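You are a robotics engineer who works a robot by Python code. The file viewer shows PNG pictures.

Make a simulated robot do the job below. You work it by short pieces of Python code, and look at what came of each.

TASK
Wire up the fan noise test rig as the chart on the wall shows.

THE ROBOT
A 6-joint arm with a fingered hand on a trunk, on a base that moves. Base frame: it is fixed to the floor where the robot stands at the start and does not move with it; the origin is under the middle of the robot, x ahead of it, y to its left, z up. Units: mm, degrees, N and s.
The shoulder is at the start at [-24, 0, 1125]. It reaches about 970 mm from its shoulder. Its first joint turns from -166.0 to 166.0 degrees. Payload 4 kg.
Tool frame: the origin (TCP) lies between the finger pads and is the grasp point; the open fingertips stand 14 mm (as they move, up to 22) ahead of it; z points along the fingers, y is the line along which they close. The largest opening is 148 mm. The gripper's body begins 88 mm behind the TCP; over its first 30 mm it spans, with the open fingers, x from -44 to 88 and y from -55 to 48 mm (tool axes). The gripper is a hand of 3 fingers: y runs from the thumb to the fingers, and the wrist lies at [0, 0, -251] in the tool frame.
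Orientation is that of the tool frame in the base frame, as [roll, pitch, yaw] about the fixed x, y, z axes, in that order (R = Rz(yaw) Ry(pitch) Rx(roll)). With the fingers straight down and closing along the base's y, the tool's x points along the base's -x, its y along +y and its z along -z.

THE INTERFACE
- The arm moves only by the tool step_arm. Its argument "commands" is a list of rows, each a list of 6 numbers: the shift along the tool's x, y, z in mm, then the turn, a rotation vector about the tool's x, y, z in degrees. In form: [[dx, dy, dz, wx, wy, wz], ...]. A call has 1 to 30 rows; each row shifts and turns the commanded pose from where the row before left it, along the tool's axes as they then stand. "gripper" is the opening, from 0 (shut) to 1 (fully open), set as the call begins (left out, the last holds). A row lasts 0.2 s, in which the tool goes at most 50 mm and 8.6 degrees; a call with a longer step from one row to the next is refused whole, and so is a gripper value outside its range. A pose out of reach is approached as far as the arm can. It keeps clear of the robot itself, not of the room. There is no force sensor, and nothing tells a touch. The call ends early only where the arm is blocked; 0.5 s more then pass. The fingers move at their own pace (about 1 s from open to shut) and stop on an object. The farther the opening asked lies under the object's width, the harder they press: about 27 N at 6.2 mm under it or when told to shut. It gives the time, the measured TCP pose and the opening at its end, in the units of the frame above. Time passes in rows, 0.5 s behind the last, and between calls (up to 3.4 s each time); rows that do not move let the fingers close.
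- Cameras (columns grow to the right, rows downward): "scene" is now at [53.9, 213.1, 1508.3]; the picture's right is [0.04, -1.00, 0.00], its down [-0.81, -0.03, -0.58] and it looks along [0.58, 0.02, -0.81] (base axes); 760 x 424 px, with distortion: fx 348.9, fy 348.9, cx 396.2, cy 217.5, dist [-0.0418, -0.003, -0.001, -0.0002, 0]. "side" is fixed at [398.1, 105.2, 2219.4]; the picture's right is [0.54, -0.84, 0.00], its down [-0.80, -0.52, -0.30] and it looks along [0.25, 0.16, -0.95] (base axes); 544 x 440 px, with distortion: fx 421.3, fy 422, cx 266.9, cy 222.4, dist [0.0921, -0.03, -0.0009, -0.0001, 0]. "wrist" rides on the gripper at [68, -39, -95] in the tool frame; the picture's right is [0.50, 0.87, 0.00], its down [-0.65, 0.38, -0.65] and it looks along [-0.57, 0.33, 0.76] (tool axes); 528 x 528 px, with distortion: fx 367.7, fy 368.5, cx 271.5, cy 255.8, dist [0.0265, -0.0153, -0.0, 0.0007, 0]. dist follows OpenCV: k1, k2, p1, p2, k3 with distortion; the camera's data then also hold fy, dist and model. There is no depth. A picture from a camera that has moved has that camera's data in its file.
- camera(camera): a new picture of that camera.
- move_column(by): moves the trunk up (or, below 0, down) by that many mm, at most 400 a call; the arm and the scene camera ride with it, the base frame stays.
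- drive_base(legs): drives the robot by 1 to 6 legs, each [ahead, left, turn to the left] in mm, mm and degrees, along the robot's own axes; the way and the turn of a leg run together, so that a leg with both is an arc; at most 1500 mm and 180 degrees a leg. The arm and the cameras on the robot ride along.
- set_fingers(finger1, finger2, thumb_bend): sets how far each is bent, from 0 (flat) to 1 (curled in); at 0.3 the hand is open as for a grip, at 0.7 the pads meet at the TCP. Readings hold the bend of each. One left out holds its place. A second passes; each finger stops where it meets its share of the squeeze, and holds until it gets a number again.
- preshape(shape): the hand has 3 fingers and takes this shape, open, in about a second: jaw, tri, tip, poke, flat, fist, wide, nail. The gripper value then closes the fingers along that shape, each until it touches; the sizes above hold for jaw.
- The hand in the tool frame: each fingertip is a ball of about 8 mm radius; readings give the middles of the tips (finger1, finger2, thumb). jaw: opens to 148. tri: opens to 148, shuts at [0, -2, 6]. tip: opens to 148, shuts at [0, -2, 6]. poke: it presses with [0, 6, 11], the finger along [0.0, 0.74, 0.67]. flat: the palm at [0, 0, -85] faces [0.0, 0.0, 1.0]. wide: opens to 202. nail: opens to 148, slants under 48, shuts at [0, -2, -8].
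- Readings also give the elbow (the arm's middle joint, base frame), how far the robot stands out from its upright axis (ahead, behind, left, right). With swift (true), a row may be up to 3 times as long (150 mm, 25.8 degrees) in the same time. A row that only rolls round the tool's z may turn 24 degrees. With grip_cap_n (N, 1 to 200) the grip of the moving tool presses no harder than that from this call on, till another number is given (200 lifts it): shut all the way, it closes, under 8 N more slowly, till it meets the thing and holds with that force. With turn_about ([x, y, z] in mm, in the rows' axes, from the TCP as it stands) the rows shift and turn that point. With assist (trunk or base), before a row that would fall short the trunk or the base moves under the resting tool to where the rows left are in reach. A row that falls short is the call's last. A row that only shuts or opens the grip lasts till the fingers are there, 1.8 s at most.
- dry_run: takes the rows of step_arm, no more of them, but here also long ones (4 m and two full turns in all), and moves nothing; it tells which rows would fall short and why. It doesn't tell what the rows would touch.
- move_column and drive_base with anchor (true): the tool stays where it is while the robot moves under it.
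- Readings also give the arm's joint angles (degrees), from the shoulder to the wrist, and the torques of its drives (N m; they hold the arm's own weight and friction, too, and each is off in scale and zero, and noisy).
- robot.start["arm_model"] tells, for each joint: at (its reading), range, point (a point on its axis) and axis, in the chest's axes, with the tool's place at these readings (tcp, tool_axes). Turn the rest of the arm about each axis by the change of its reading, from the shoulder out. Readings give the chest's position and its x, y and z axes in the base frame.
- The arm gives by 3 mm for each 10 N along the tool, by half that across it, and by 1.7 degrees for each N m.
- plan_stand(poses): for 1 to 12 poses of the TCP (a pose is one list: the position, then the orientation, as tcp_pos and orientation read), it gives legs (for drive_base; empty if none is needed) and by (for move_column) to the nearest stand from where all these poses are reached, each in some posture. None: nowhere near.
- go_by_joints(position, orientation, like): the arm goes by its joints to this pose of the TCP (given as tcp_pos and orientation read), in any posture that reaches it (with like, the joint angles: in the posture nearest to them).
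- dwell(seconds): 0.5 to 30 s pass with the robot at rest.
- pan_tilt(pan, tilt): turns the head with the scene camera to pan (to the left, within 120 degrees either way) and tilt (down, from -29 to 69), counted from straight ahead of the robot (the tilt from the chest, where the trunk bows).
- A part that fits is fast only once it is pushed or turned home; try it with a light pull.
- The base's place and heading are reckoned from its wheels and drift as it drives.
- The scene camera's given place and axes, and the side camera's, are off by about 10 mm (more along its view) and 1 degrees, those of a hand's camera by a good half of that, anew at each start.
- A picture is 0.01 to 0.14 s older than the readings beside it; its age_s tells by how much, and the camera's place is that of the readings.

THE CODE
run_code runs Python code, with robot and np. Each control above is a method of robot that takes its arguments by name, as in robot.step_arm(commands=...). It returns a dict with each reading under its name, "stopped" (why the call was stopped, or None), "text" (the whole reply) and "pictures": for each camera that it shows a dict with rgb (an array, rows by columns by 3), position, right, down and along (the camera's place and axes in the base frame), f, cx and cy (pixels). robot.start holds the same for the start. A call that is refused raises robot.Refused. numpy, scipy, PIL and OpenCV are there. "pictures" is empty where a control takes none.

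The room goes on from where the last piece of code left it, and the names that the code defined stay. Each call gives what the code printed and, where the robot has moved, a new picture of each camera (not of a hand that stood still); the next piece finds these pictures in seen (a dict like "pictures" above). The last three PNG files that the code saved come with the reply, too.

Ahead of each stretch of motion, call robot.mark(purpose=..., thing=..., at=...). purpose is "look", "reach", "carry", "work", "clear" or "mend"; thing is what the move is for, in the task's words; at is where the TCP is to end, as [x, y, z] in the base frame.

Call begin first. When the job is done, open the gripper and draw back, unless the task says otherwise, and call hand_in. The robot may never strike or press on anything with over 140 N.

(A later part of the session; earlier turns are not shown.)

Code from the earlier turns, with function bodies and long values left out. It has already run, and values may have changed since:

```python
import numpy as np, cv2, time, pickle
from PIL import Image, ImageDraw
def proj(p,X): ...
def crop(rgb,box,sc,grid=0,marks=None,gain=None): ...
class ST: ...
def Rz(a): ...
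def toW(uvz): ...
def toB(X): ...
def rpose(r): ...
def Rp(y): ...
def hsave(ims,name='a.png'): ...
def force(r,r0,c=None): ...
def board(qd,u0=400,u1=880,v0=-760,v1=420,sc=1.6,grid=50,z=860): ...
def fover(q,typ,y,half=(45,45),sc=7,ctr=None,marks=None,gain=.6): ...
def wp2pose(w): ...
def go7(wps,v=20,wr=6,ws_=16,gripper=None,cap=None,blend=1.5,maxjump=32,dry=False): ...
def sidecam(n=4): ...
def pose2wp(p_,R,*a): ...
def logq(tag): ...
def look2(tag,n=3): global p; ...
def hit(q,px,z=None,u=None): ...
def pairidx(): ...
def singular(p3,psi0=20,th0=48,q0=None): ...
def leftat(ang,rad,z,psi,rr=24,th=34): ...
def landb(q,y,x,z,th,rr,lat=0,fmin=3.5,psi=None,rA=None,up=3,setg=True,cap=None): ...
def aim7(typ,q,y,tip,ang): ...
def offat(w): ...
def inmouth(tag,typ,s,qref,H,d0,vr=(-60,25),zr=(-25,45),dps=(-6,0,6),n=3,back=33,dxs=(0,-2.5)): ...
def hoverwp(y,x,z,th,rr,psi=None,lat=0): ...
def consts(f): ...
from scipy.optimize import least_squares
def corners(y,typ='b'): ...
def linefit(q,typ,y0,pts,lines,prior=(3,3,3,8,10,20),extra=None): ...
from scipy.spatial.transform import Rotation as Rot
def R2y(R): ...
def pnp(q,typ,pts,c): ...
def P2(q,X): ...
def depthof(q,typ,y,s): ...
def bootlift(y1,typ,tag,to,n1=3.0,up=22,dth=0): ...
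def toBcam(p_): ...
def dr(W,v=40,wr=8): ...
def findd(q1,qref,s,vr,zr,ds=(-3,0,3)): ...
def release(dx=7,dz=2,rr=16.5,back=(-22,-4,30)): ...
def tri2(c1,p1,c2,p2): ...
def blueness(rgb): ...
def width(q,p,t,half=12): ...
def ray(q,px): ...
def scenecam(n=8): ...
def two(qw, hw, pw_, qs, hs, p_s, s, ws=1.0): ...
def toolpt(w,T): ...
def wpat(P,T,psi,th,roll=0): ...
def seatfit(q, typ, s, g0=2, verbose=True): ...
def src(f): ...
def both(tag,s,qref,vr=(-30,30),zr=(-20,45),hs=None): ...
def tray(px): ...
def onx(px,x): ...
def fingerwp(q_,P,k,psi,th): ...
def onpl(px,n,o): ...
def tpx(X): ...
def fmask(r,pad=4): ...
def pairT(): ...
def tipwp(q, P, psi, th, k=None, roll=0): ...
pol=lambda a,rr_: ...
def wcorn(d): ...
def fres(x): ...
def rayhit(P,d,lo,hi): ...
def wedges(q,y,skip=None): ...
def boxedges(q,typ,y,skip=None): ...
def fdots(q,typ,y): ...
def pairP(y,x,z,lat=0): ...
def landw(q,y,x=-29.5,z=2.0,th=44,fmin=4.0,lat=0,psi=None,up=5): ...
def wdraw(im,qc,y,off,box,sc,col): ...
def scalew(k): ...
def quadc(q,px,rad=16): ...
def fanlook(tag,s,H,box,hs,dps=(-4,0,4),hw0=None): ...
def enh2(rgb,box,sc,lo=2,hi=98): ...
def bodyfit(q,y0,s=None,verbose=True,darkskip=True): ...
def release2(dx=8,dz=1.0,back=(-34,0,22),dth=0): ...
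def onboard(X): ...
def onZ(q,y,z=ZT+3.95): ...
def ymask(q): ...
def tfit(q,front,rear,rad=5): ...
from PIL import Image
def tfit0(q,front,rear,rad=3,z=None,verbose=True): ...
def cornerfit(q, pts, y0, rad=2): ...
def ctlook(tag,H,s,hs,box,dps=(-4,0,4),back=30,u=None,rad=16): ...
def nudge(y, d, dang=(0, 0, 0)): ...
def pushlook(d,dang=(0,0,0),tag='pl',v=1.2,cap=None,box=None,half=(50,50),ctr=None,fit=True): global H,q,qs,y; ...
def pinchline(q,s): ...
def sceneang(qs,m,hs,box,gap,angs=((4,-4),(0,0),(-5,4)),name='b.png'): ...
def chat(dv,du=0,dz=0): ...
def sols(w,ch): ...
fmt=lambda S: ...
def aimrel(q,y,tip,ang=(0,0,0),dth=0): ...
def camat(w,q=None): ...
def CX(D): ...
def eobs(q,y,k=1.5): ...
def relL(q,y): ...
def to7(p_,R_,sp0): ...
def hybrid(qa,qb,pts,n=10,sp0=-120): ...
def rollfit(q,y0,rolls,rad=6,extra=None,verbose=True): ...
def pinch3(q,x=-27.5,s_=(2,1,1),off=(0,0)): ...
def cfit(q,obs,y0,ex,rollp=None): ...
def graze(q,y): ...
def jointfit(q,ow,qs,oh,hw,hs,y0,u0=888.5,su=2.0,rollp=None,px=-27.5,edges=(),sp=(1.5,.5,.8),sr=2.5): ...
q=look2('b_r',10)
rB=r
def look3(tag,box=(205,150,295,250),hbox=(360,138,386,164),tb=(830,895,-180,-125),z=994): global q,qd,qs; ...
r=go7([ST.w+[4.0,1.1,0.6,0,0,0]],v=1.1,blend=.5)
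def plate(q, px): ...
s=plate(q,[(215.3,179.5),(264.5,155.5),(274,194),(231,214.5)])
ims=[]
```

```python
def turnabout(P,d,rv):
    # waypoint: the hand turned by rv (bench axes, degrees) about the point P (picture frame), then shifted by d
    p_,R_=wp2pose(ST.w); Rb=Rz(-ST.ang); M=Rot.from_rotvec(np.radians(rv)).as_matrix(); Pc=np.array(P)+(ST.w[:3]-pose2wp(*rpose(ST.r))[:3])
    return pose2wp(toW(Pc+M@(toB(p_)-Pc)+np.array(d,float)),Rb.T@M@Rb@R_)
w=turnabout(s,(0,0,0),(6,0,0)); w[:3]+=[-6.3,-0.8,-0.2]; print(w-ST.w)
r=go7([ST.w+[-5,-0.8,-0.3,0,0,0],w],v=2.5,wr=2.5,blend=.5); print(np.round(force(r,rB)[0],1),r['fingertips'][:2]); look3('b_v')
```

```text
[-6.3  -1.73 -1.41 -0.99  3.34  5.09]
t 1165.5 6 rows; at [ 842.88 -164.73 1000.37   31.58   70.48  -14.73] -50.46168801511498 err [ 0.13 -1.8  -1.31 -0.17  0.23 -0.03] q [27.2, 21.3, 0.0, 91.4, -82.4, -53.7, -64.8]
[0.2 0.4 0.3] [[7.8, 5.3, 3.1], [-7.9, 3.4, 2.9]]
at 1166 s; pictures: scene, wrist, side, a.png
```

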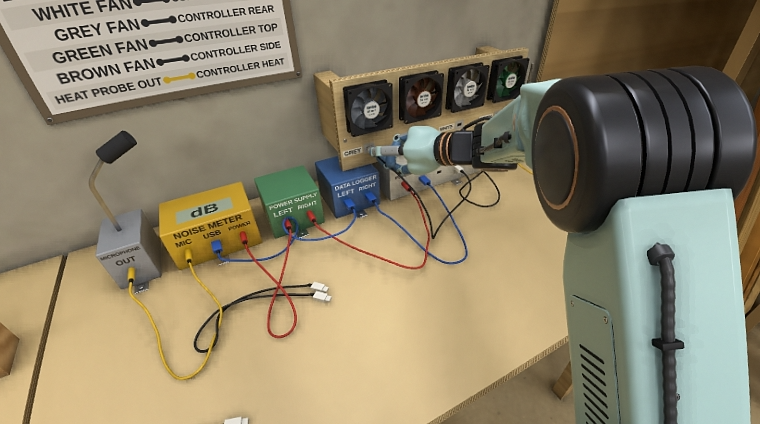

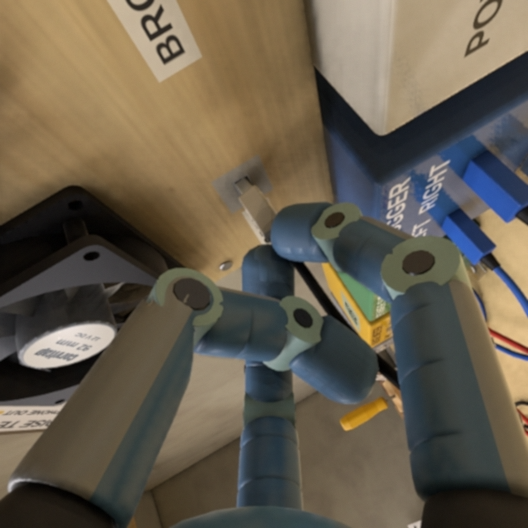

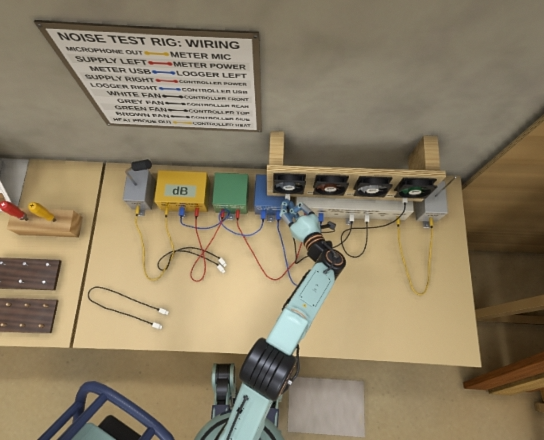

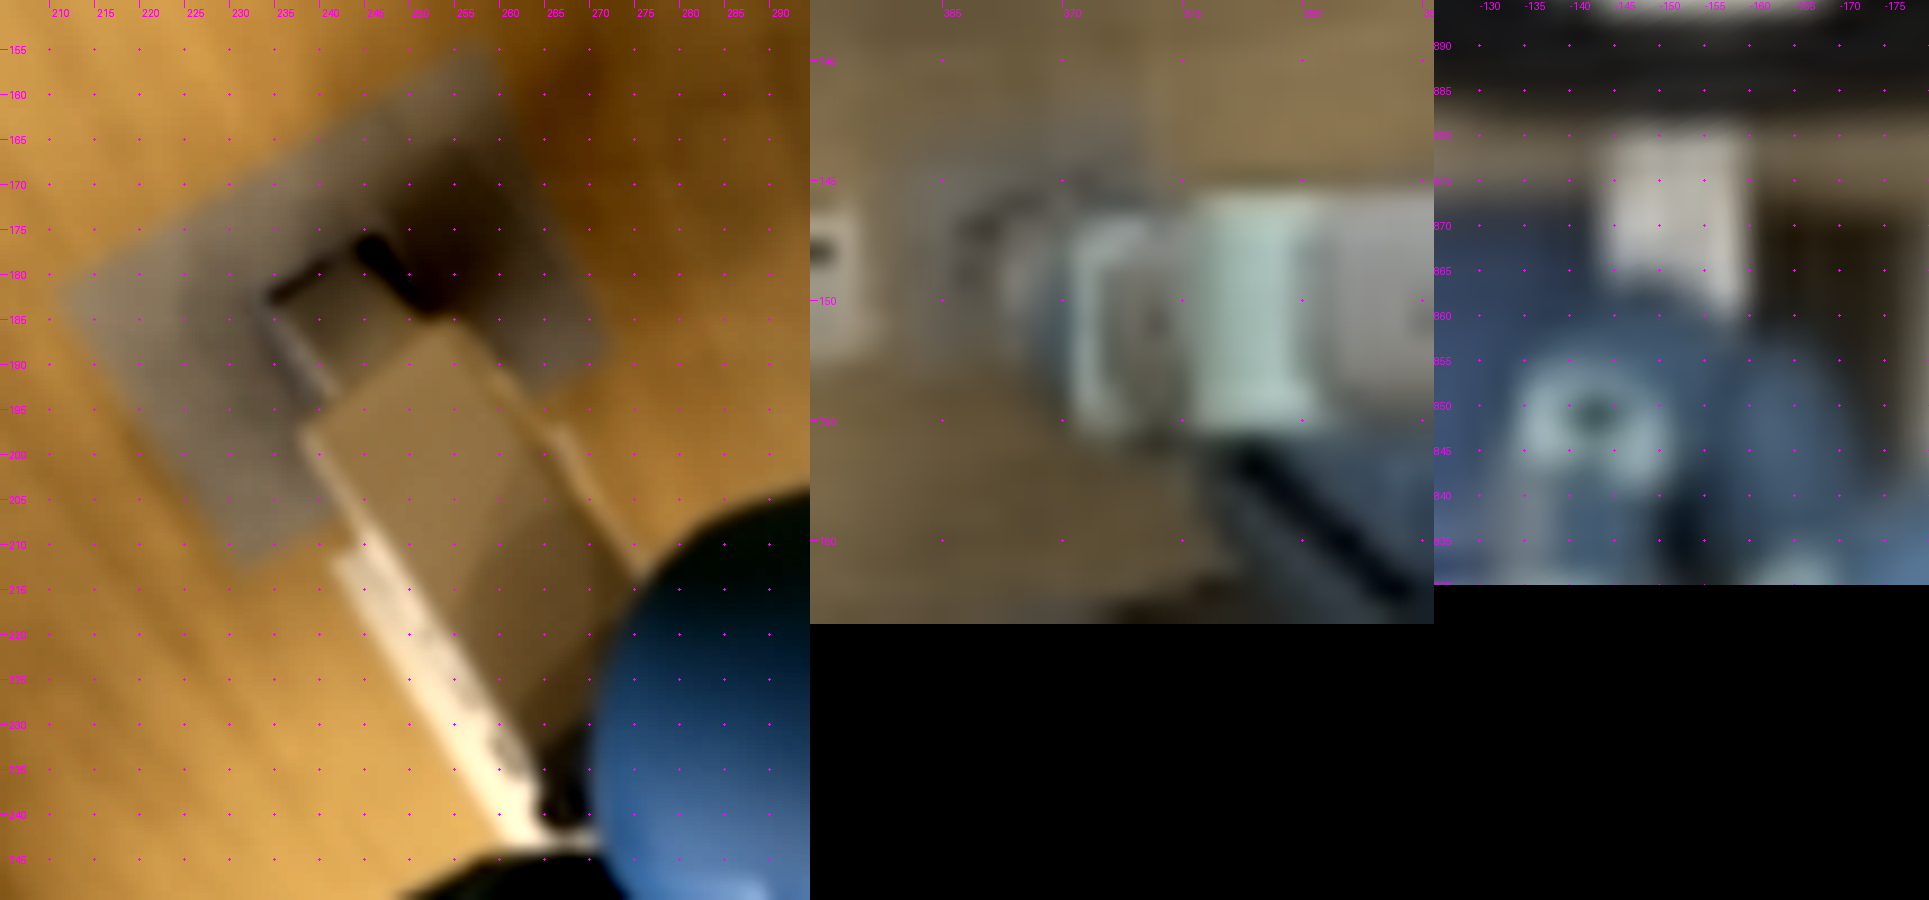

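```python
q=look2('b_v2',16)
s=plate(q,[(210.5,182.5),(257.7,154),(273,189),(231.5,214)]); print(np.round(q['position']-s))
def big(q,box,sc=20,lo=30,g=2.2):
    im=crop(q['rgb'],box,sc,grid=5,gain=1.0); a=np.array(im).astype(float); return Image.fromarray(np.clip((a-lo)*g,0,255).astype(np.uint8))
a=big(q,(225,168,268,212)); d=ImageDraw.Draw(a)
M_=(proj(q,s+np.array([[0,-1,1],[0,-1,-1],[0,1,-1],[0,1,1],[0,-1,1]])*[0,5.45,2.95])-[225,168]+.5)*20; d.line([tuple(m) for m in M_],fill=(0,255,0))
hsave([a,big(logq('b_r'),(215,145,262,198),17)],'a.png')
qr=logq('b_r'); 
print([np.round(hit(qr,p_,u=891),1).tolist() for p_ in [(222.2,157.3),(234.5,150.3),(242.7,166),(231,173.2)]])
```

```text
[ 891.  -154.4  991.    25.5   22. ] [-0.3 -0.   0.2  0.1 -0.1  0.2  0.1 -0.3 -0. ]
[ -99. -126.    3.]
[[891.0, -159.5, 994.0], [891.0, -159.1, 987.9], [891.0, -148.3, 987.8], [891.0, -148.3, 994.1]]
at 1166 s; pictures: a.png
```

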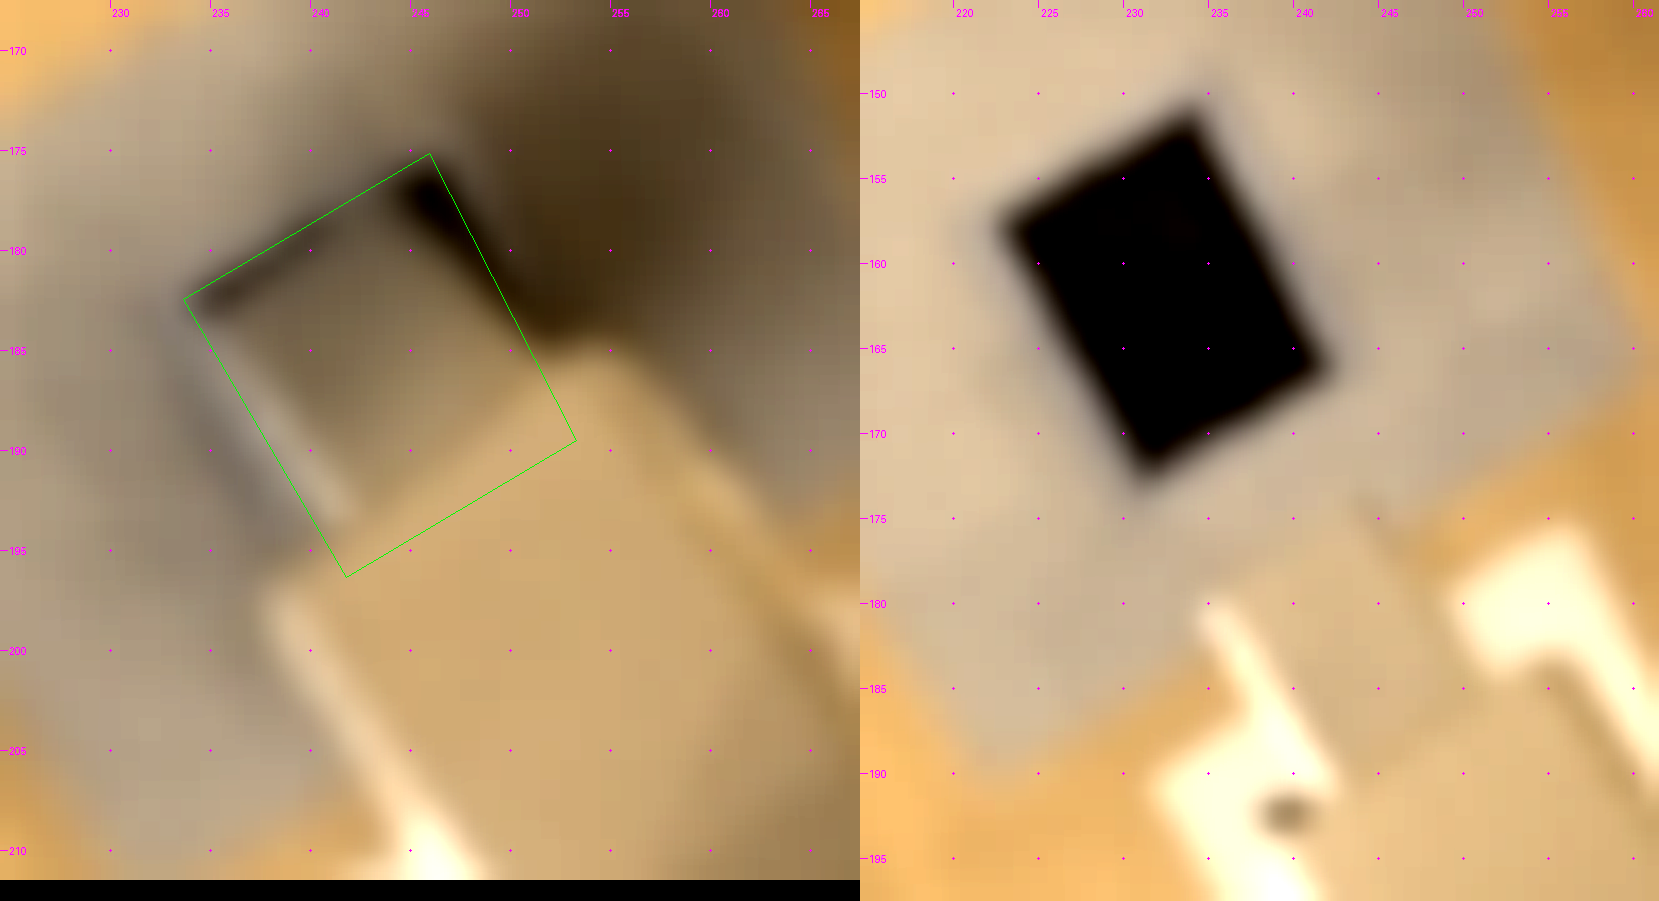

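```python
w=turnabout(s+[1,0,0],(0,0.1,-0.7),(1.5,4.5,-1.8)); print(w-ST.w)
r=go7([w],v=2,wr=2,blend=.5); print(np.round(force(r,rB)[0],1),r['fingertips'][:2]); rB=r; q=look2('b_w0',10); a0=big(q,(220,165,280,240),12)
r=go7([ST.w+[4,0,0,0,0,0]],v=1.1,blend=.5); print(np.round(force(r,rB)[0],1),r['fingertips'][:2]); q=look2('b_w',10); qd=sidecam(8)
hsave([a0,big(q,(220,165,280,240),12),board(qd,830,895,-180,-125,9,5,z=994)],'a.png')
```

```text
[ 0.41  1.38  2.83 -1.09 -3.16  3.61]
t 1166.6 4 rows; at [ 843.3  -163.35 1003.2    30.48   67.32  -11.12] -50.46168801511498 err [-0.08 -1.33 -0.07 -0.08 -0.04 -0.13] q [26.6, 20.1, 0.0, 90.1, -87.8, -51.0, -55.7]
[ 1.5  0.2 -0.7] [[9.1, 5.5, 3.1], [-7.9, 3.4, 2.9]]
t 1167.9 5 rows; at [ 847.3  -163.35 1003.2    30.48   67.32  -11.12] -50.46168801511498 err [-2.37 -2.   -0.05  0.02 -0.15 -0.18] q [26.4, 20.5, 0.0, 89.4, -88.2, -50.9, -55.2]
[ 4.  -0.1  0.2] [[8.6, 5.6, 3.4], [-6.8, 4.4, 3.3]]
at 1168 s; pictures: scene, wrist, side, a.png
```

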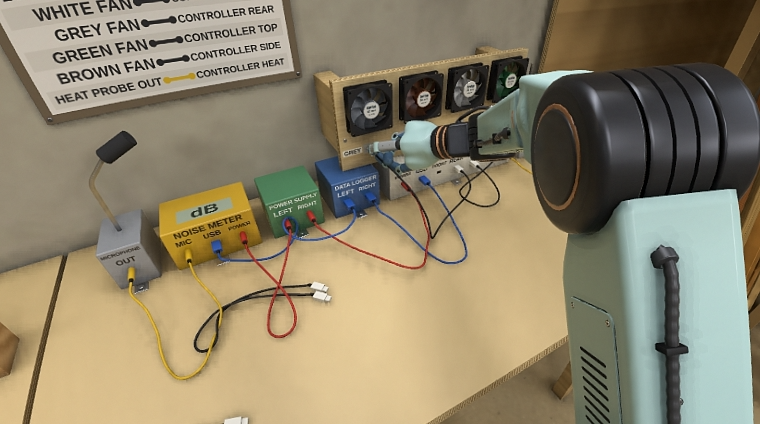

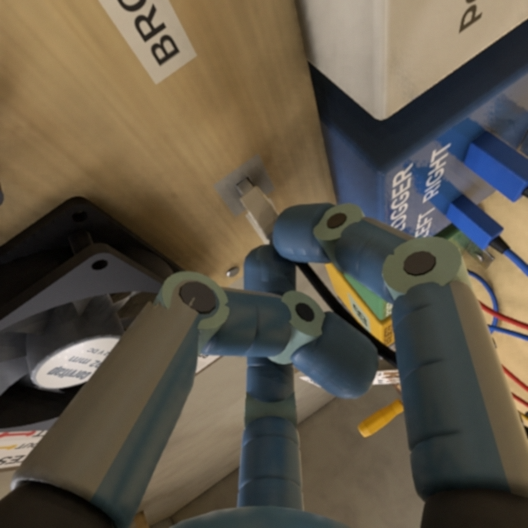

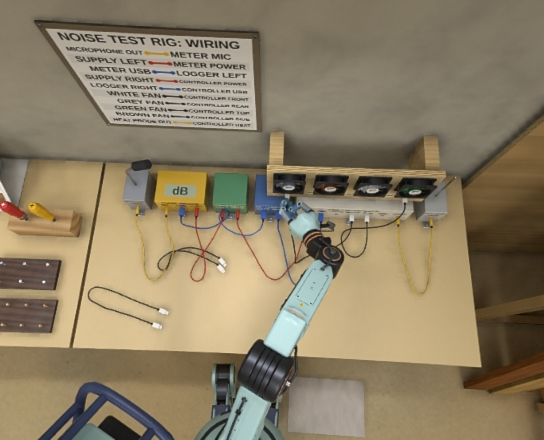

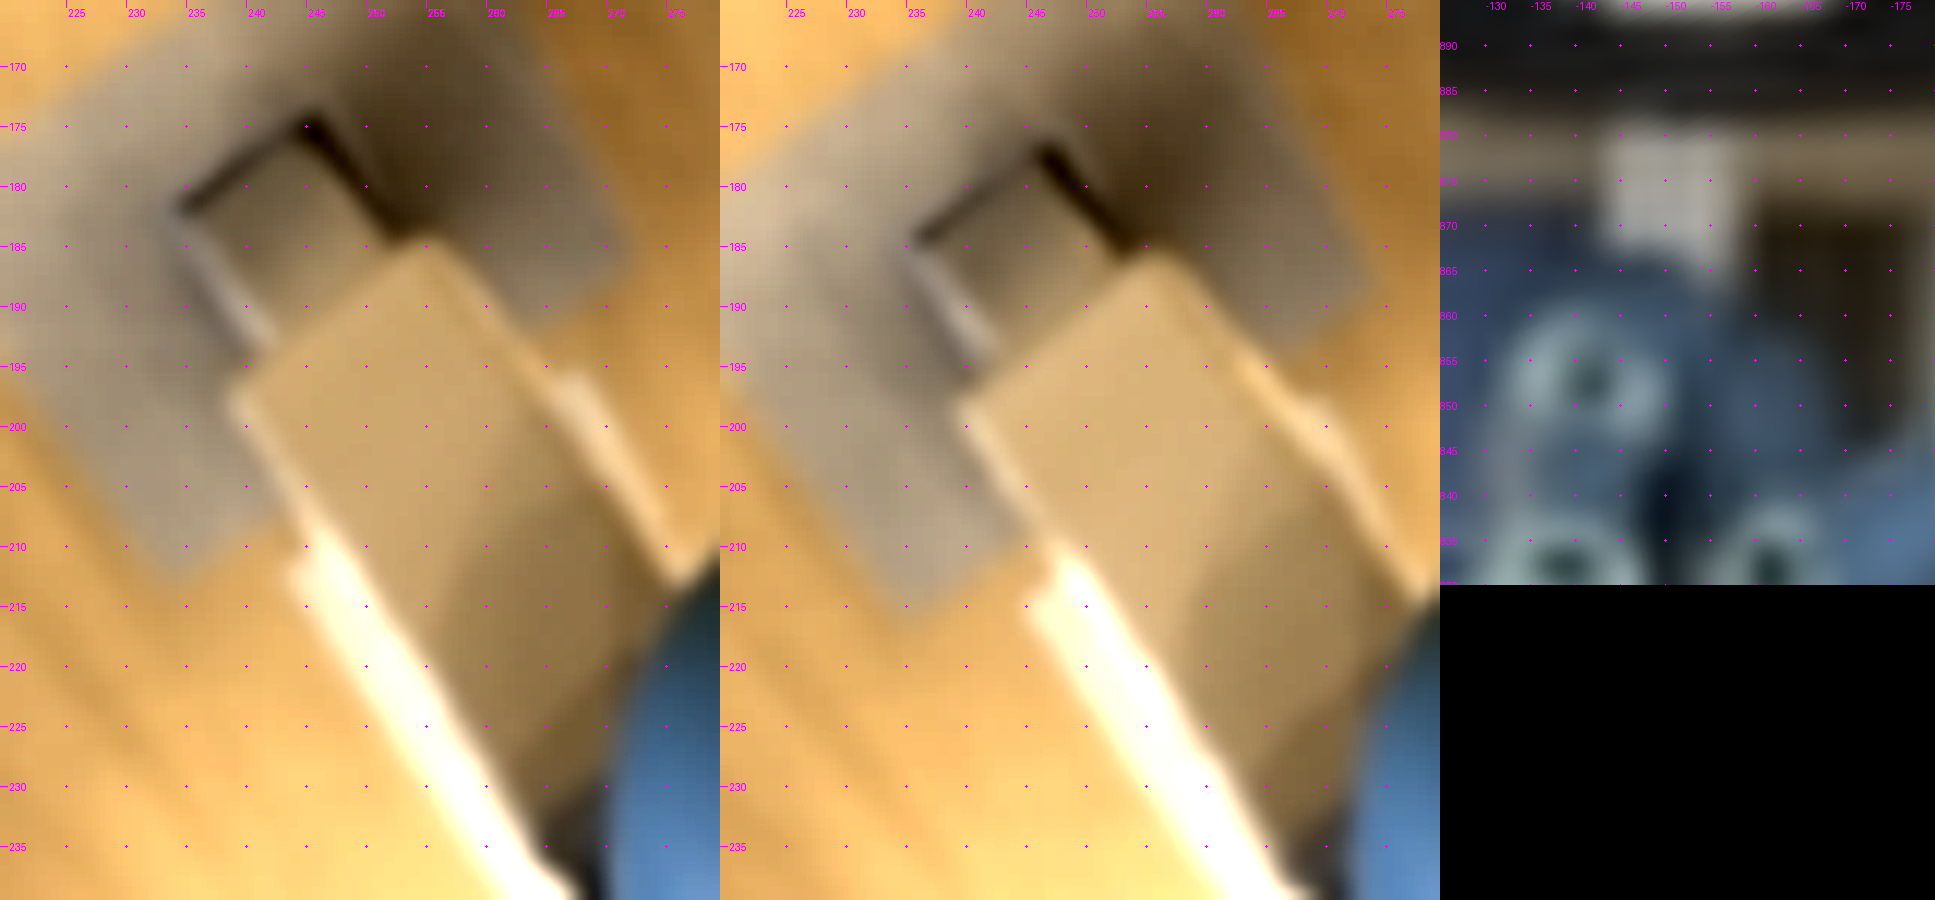

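```python
a0=big(q,(220,165,280,240),12)
r=go7([ST.w+[5.5,-0.2,-0.2,0,0,0]],v=1.1,blend=.5); print(np.round(force(r,rB)[0],1),r['fingertips'][:2]); q=look2('b_x',10); qd=sidecam(8)
hsave([a0,big(q,(220,165,280,240),12),board(qd,830,895,-180,-125,9,5,z=994)],'a.png')
```

```text
t 1169.4 7 rows; at [ 852.8  -163.55 1003.     30.48   67.32  -11.12] -50.46168801511498 err [-5.9  -2.97  1.35  0.02 -0.15 -0.18] q [26.4, 20.9, 0.0, 88.6, -88.7, -50.9, -54.6]
[13.9  0.7 -0.4] [[9.1, 8.4, 3.0], [-7.2, 5.6, 1.9]]
at 1169 s; pictures: scene, wrist, side, a.png
```

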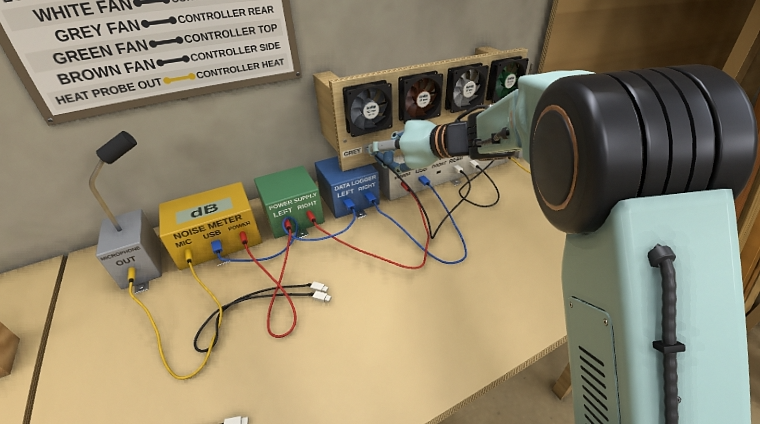

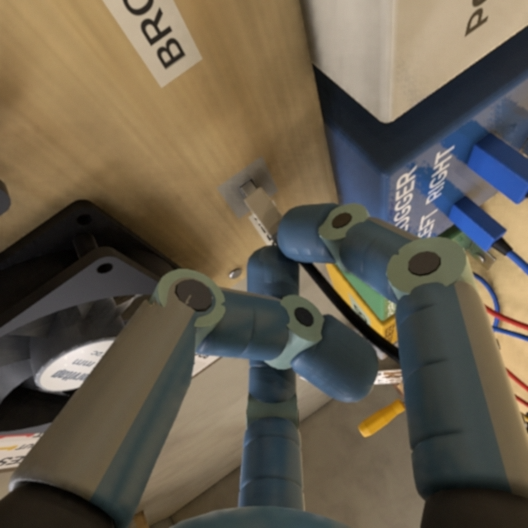

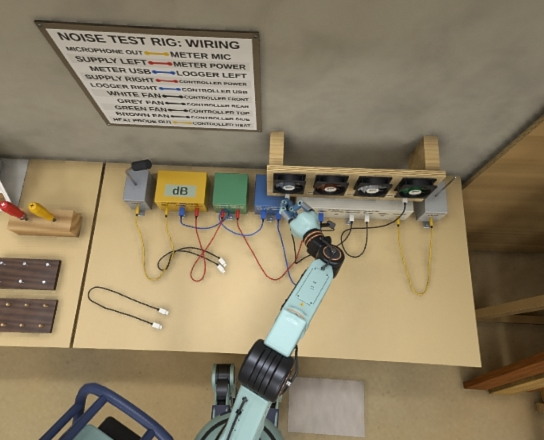

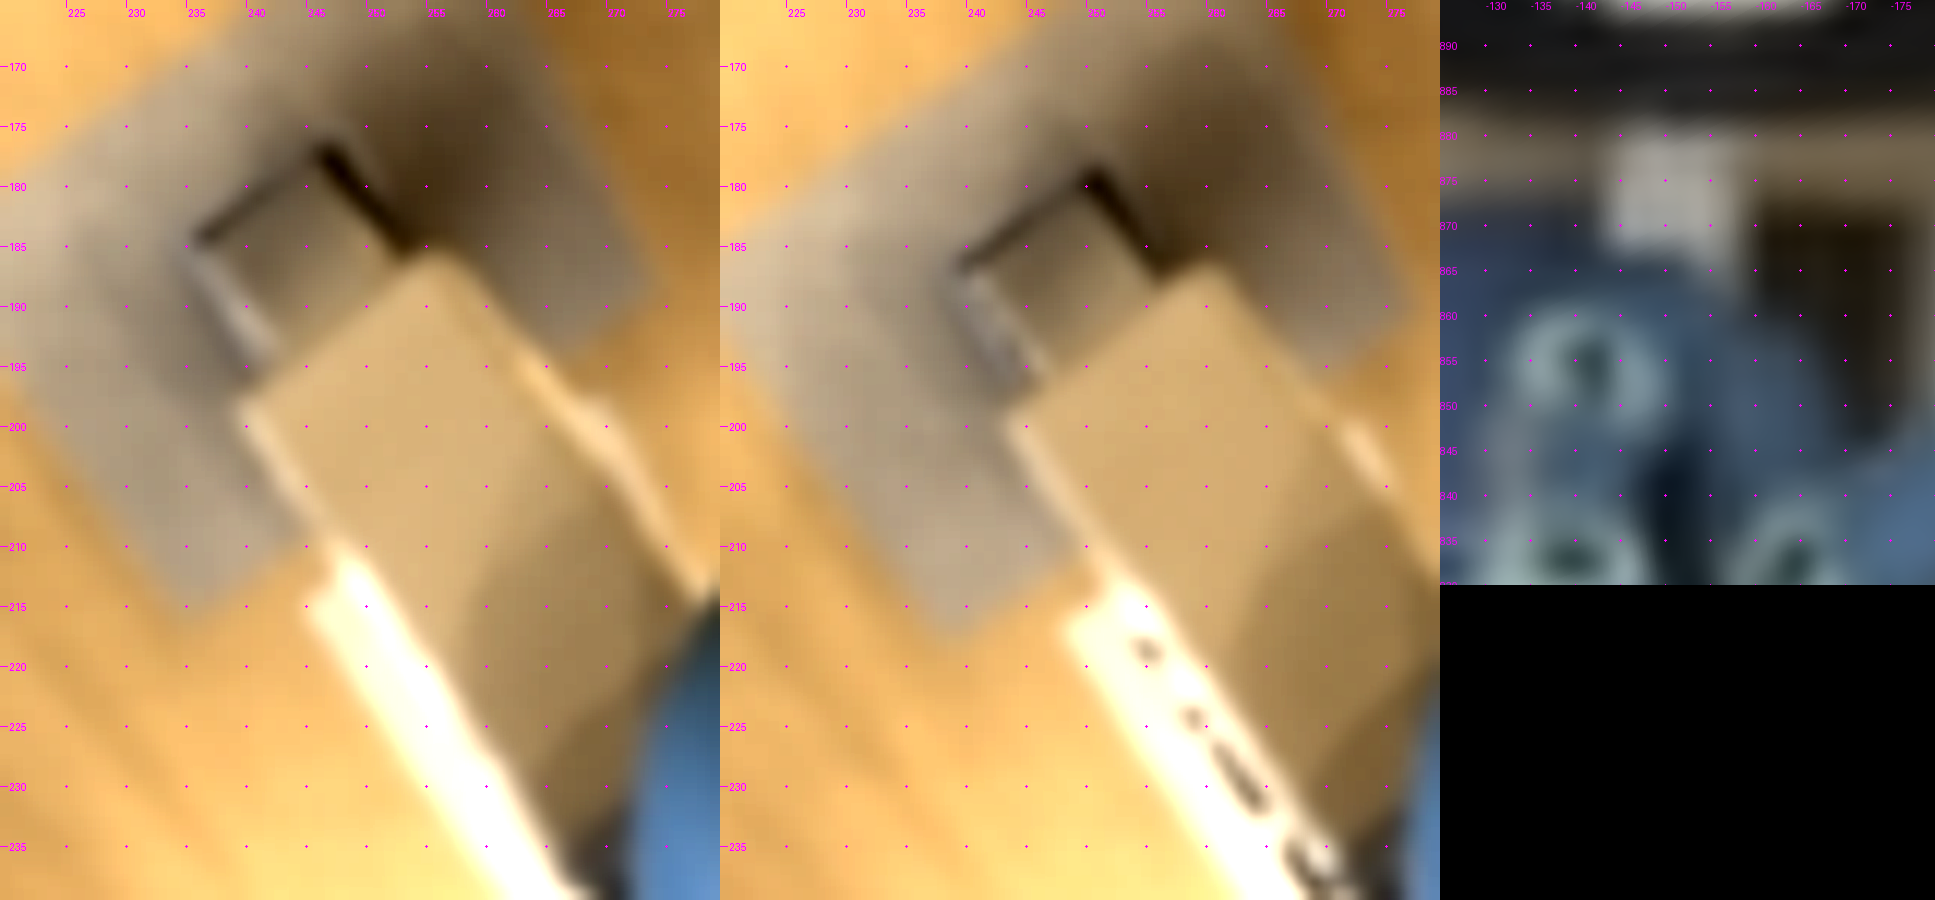

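```python
a0=big(q,(225,165,285,240),12)
r=go7([ST.w+[0,-0.3,2.6,0,0,0]],v=0.9,blend=.5); print(np.round(force(r,rB)[0],1),r['fingertips'][:2]); q=look2('b_y',10); qd=sidecam(8)
hsave([a0,big(q,(225,165,285,240),12),board(qd,830,895,-180,-125,9,5,z=994)],'a.png')
```

```text
t 1170.6 4 rows; at [ 852.8  -163.85 1005.6    30.48   67.32  -11.12] -50.46168801511498 err [-3.54 -1.29  0.65  0.08 -0.2  -0.02] q [26.3, 21.0, 0.0, 88.2, -89.0, -50.7, -54.0]
[ 8.3 -0.7  1.5] [[9.4, 8.8, 3.1], [-7.2, 5.9, 3.7]]
at 1171 s; pictures: scene, wrist, side, a.png
```

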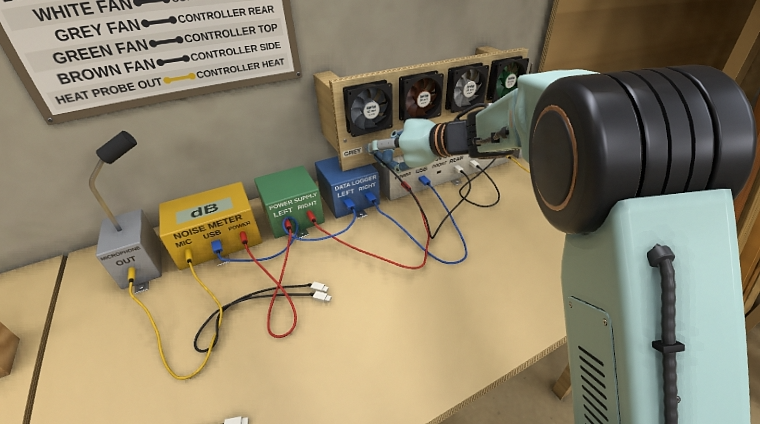

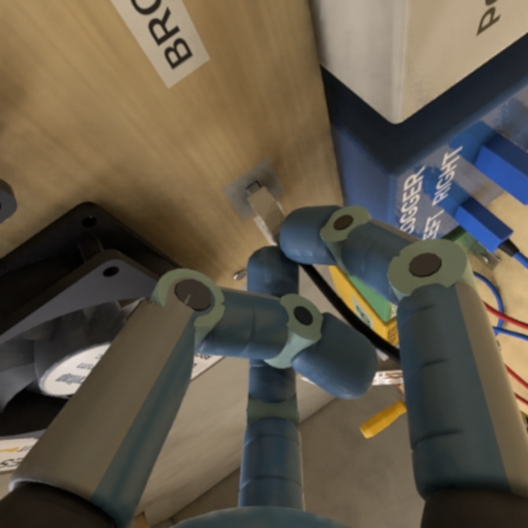

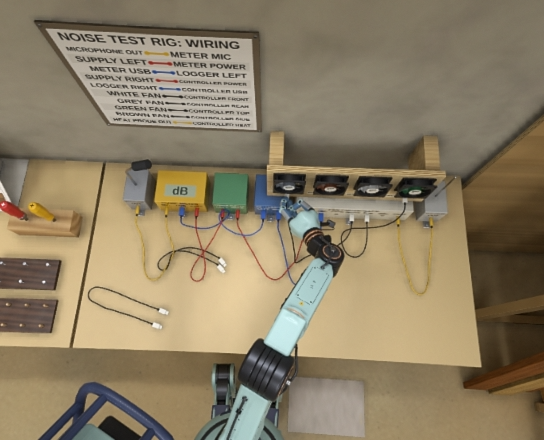

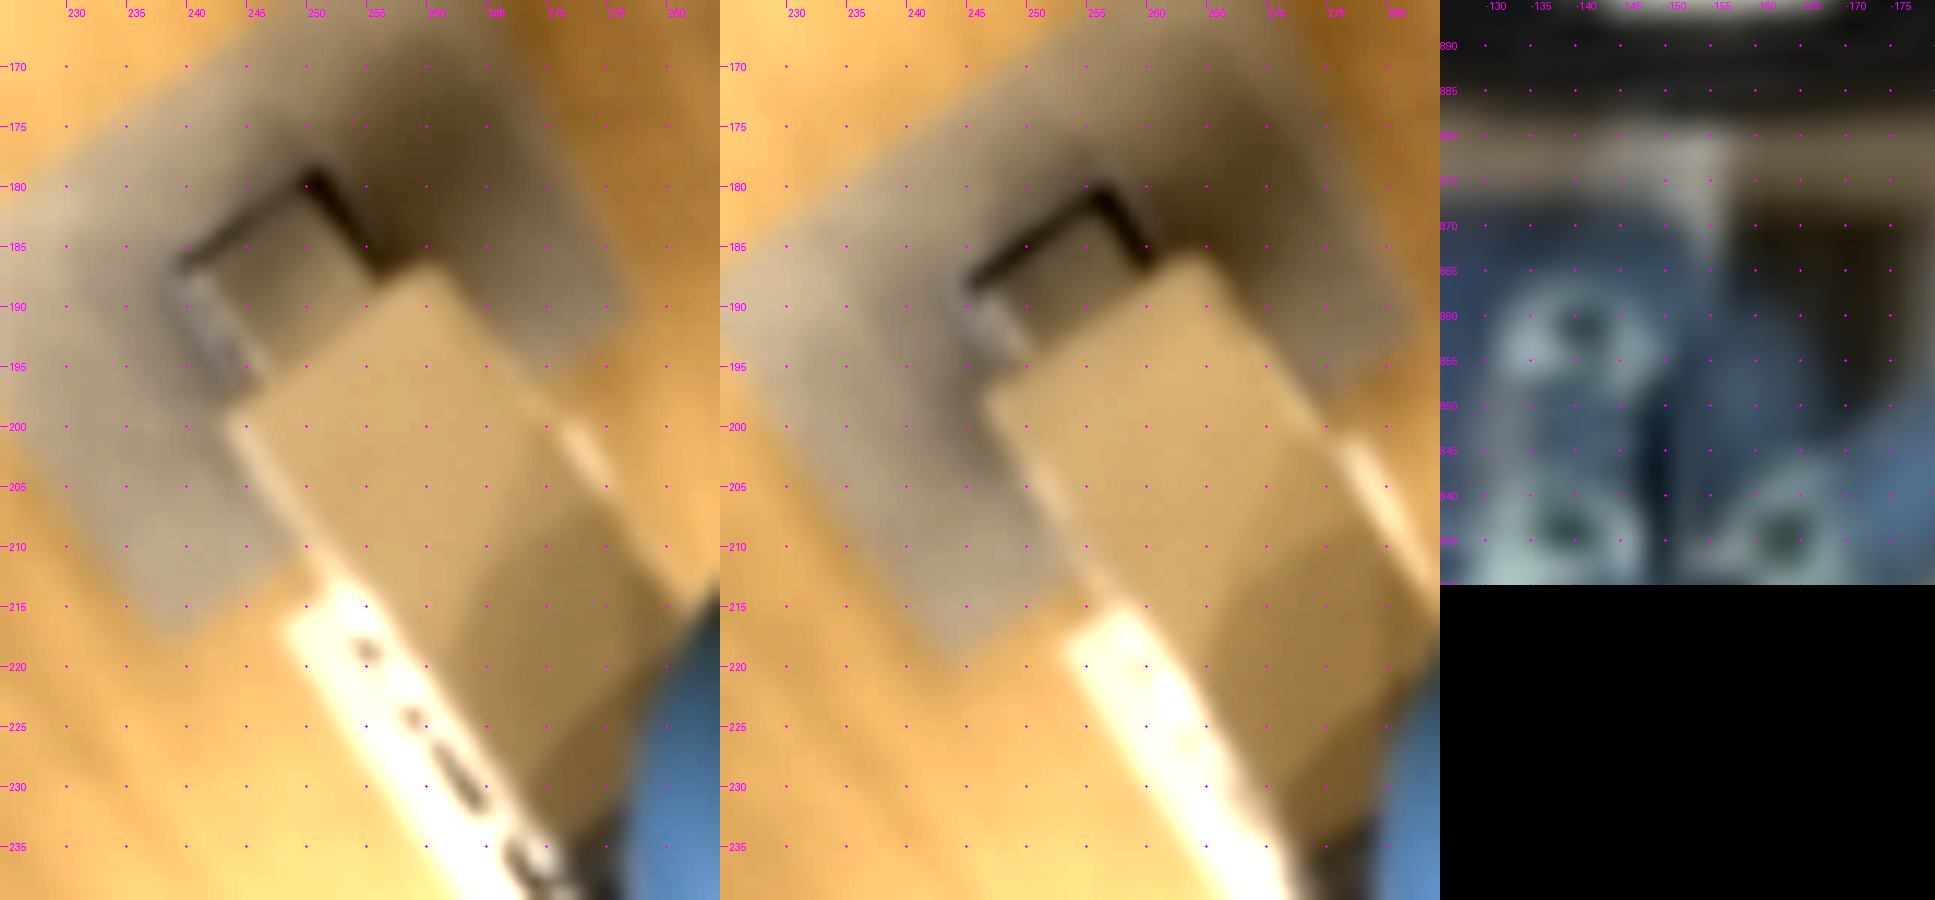

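```python
a0=big(q,(228,165,288,240),12)
r=go7([ST.w+[5.5,-0.8,0.6,0,0,0]],v=1.1,blend=.5); print(np.round(force(r,rB)[0],1),r['fingertips'][:2]); q=look2('b_z',10); qd=sidecam(8)
hsave([a0,big(q,(228,165,288,240),12),board(qd,830,895,-180,-125,9,5,z=994)],'a.png')
```

```text
t 1172.2 7 rows; at [ 858.3  -164.65 1006.2    30.48   67.32  -11.12] -50.46168801511498 err [-4.84 -1.83 -0.35  0.08 -0.2  -0.02] q [26.2, 21.7, 0.0, 86.8, -89.6, -50.7, -53.1]
[11.5  0.1  2.5] [[9.4, 8.8, 3.1], [-6.3, 6.8, 2.6]]
at 1172 s; pictures: scene, wrist, side, a.png
```

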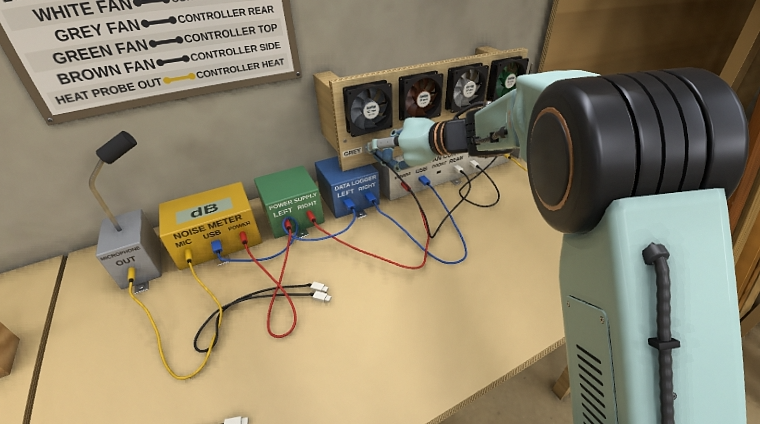

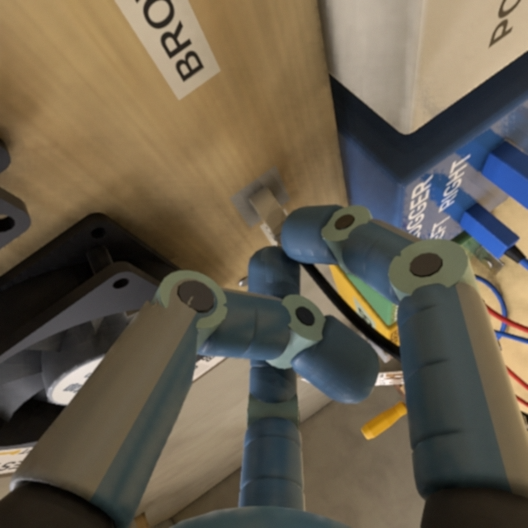

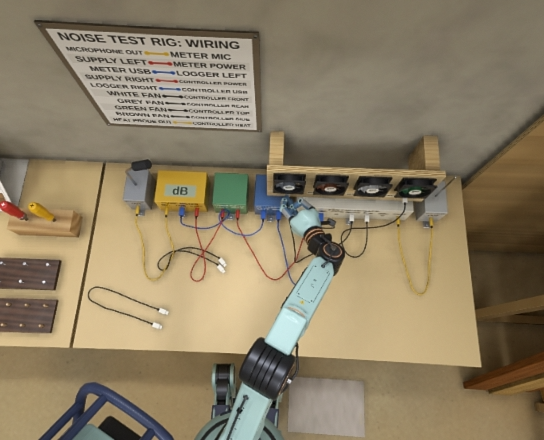

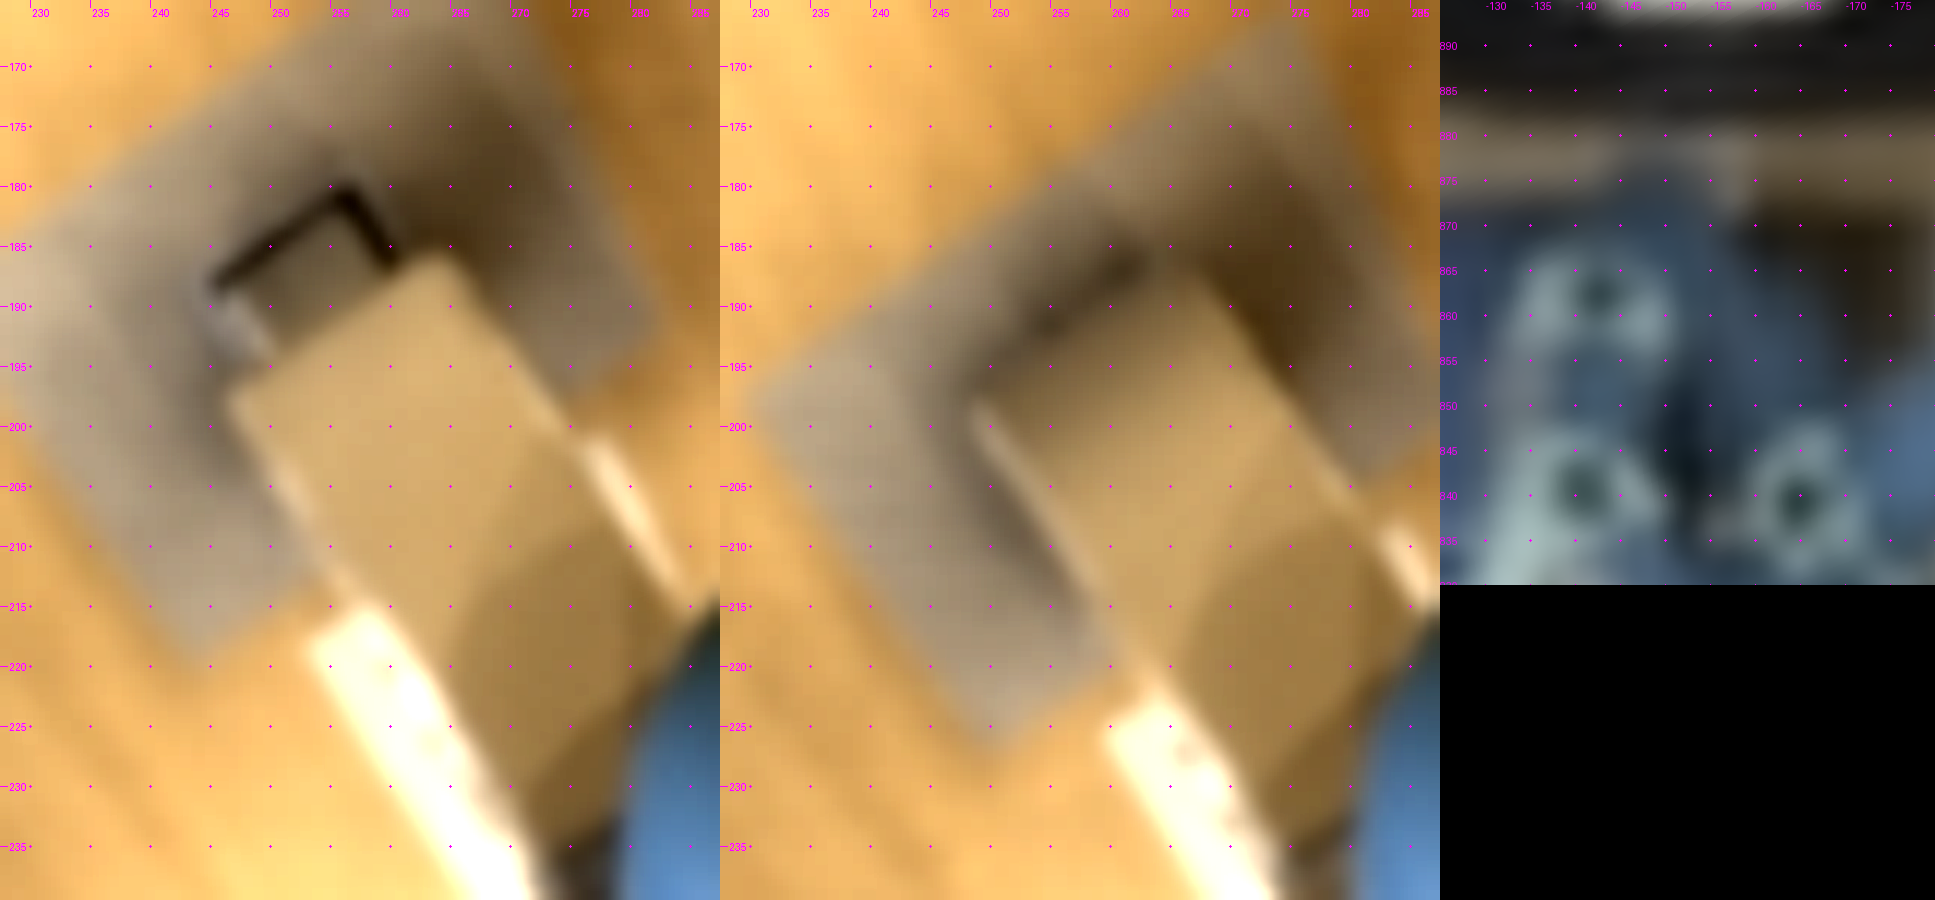

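```python
a0=big(q,(228,165,293,240),12)
r=go7([ST.w+[2.6,0,-0.3,0,0,0]],v=1.0,blend=.5); print(np.round(force(r,rB)[0],1),r['fingertips'][:2]); q=look2('b_z2',10)
hsave([a0,big(q,(228,165,293,240),12)],'a.png')
```

```text
t 1173.5 4 rows; at [ 860.9  -164.65 1005.9    30.48   67.32  -11.12] -50.46168801511498 err [-8.23 -3.8   0.68  0.25 -0.41  0.  ] q [26.2, 21.9, 0.0, 86.4, -90.0, -50.6, -52.7]
[15.8  1.   2.6] [[9.9, 9.7, 2.9], [-4.8, 6.9, 2.1]]
at 1173 s; pictures: scene, wrist, side, a.png
```

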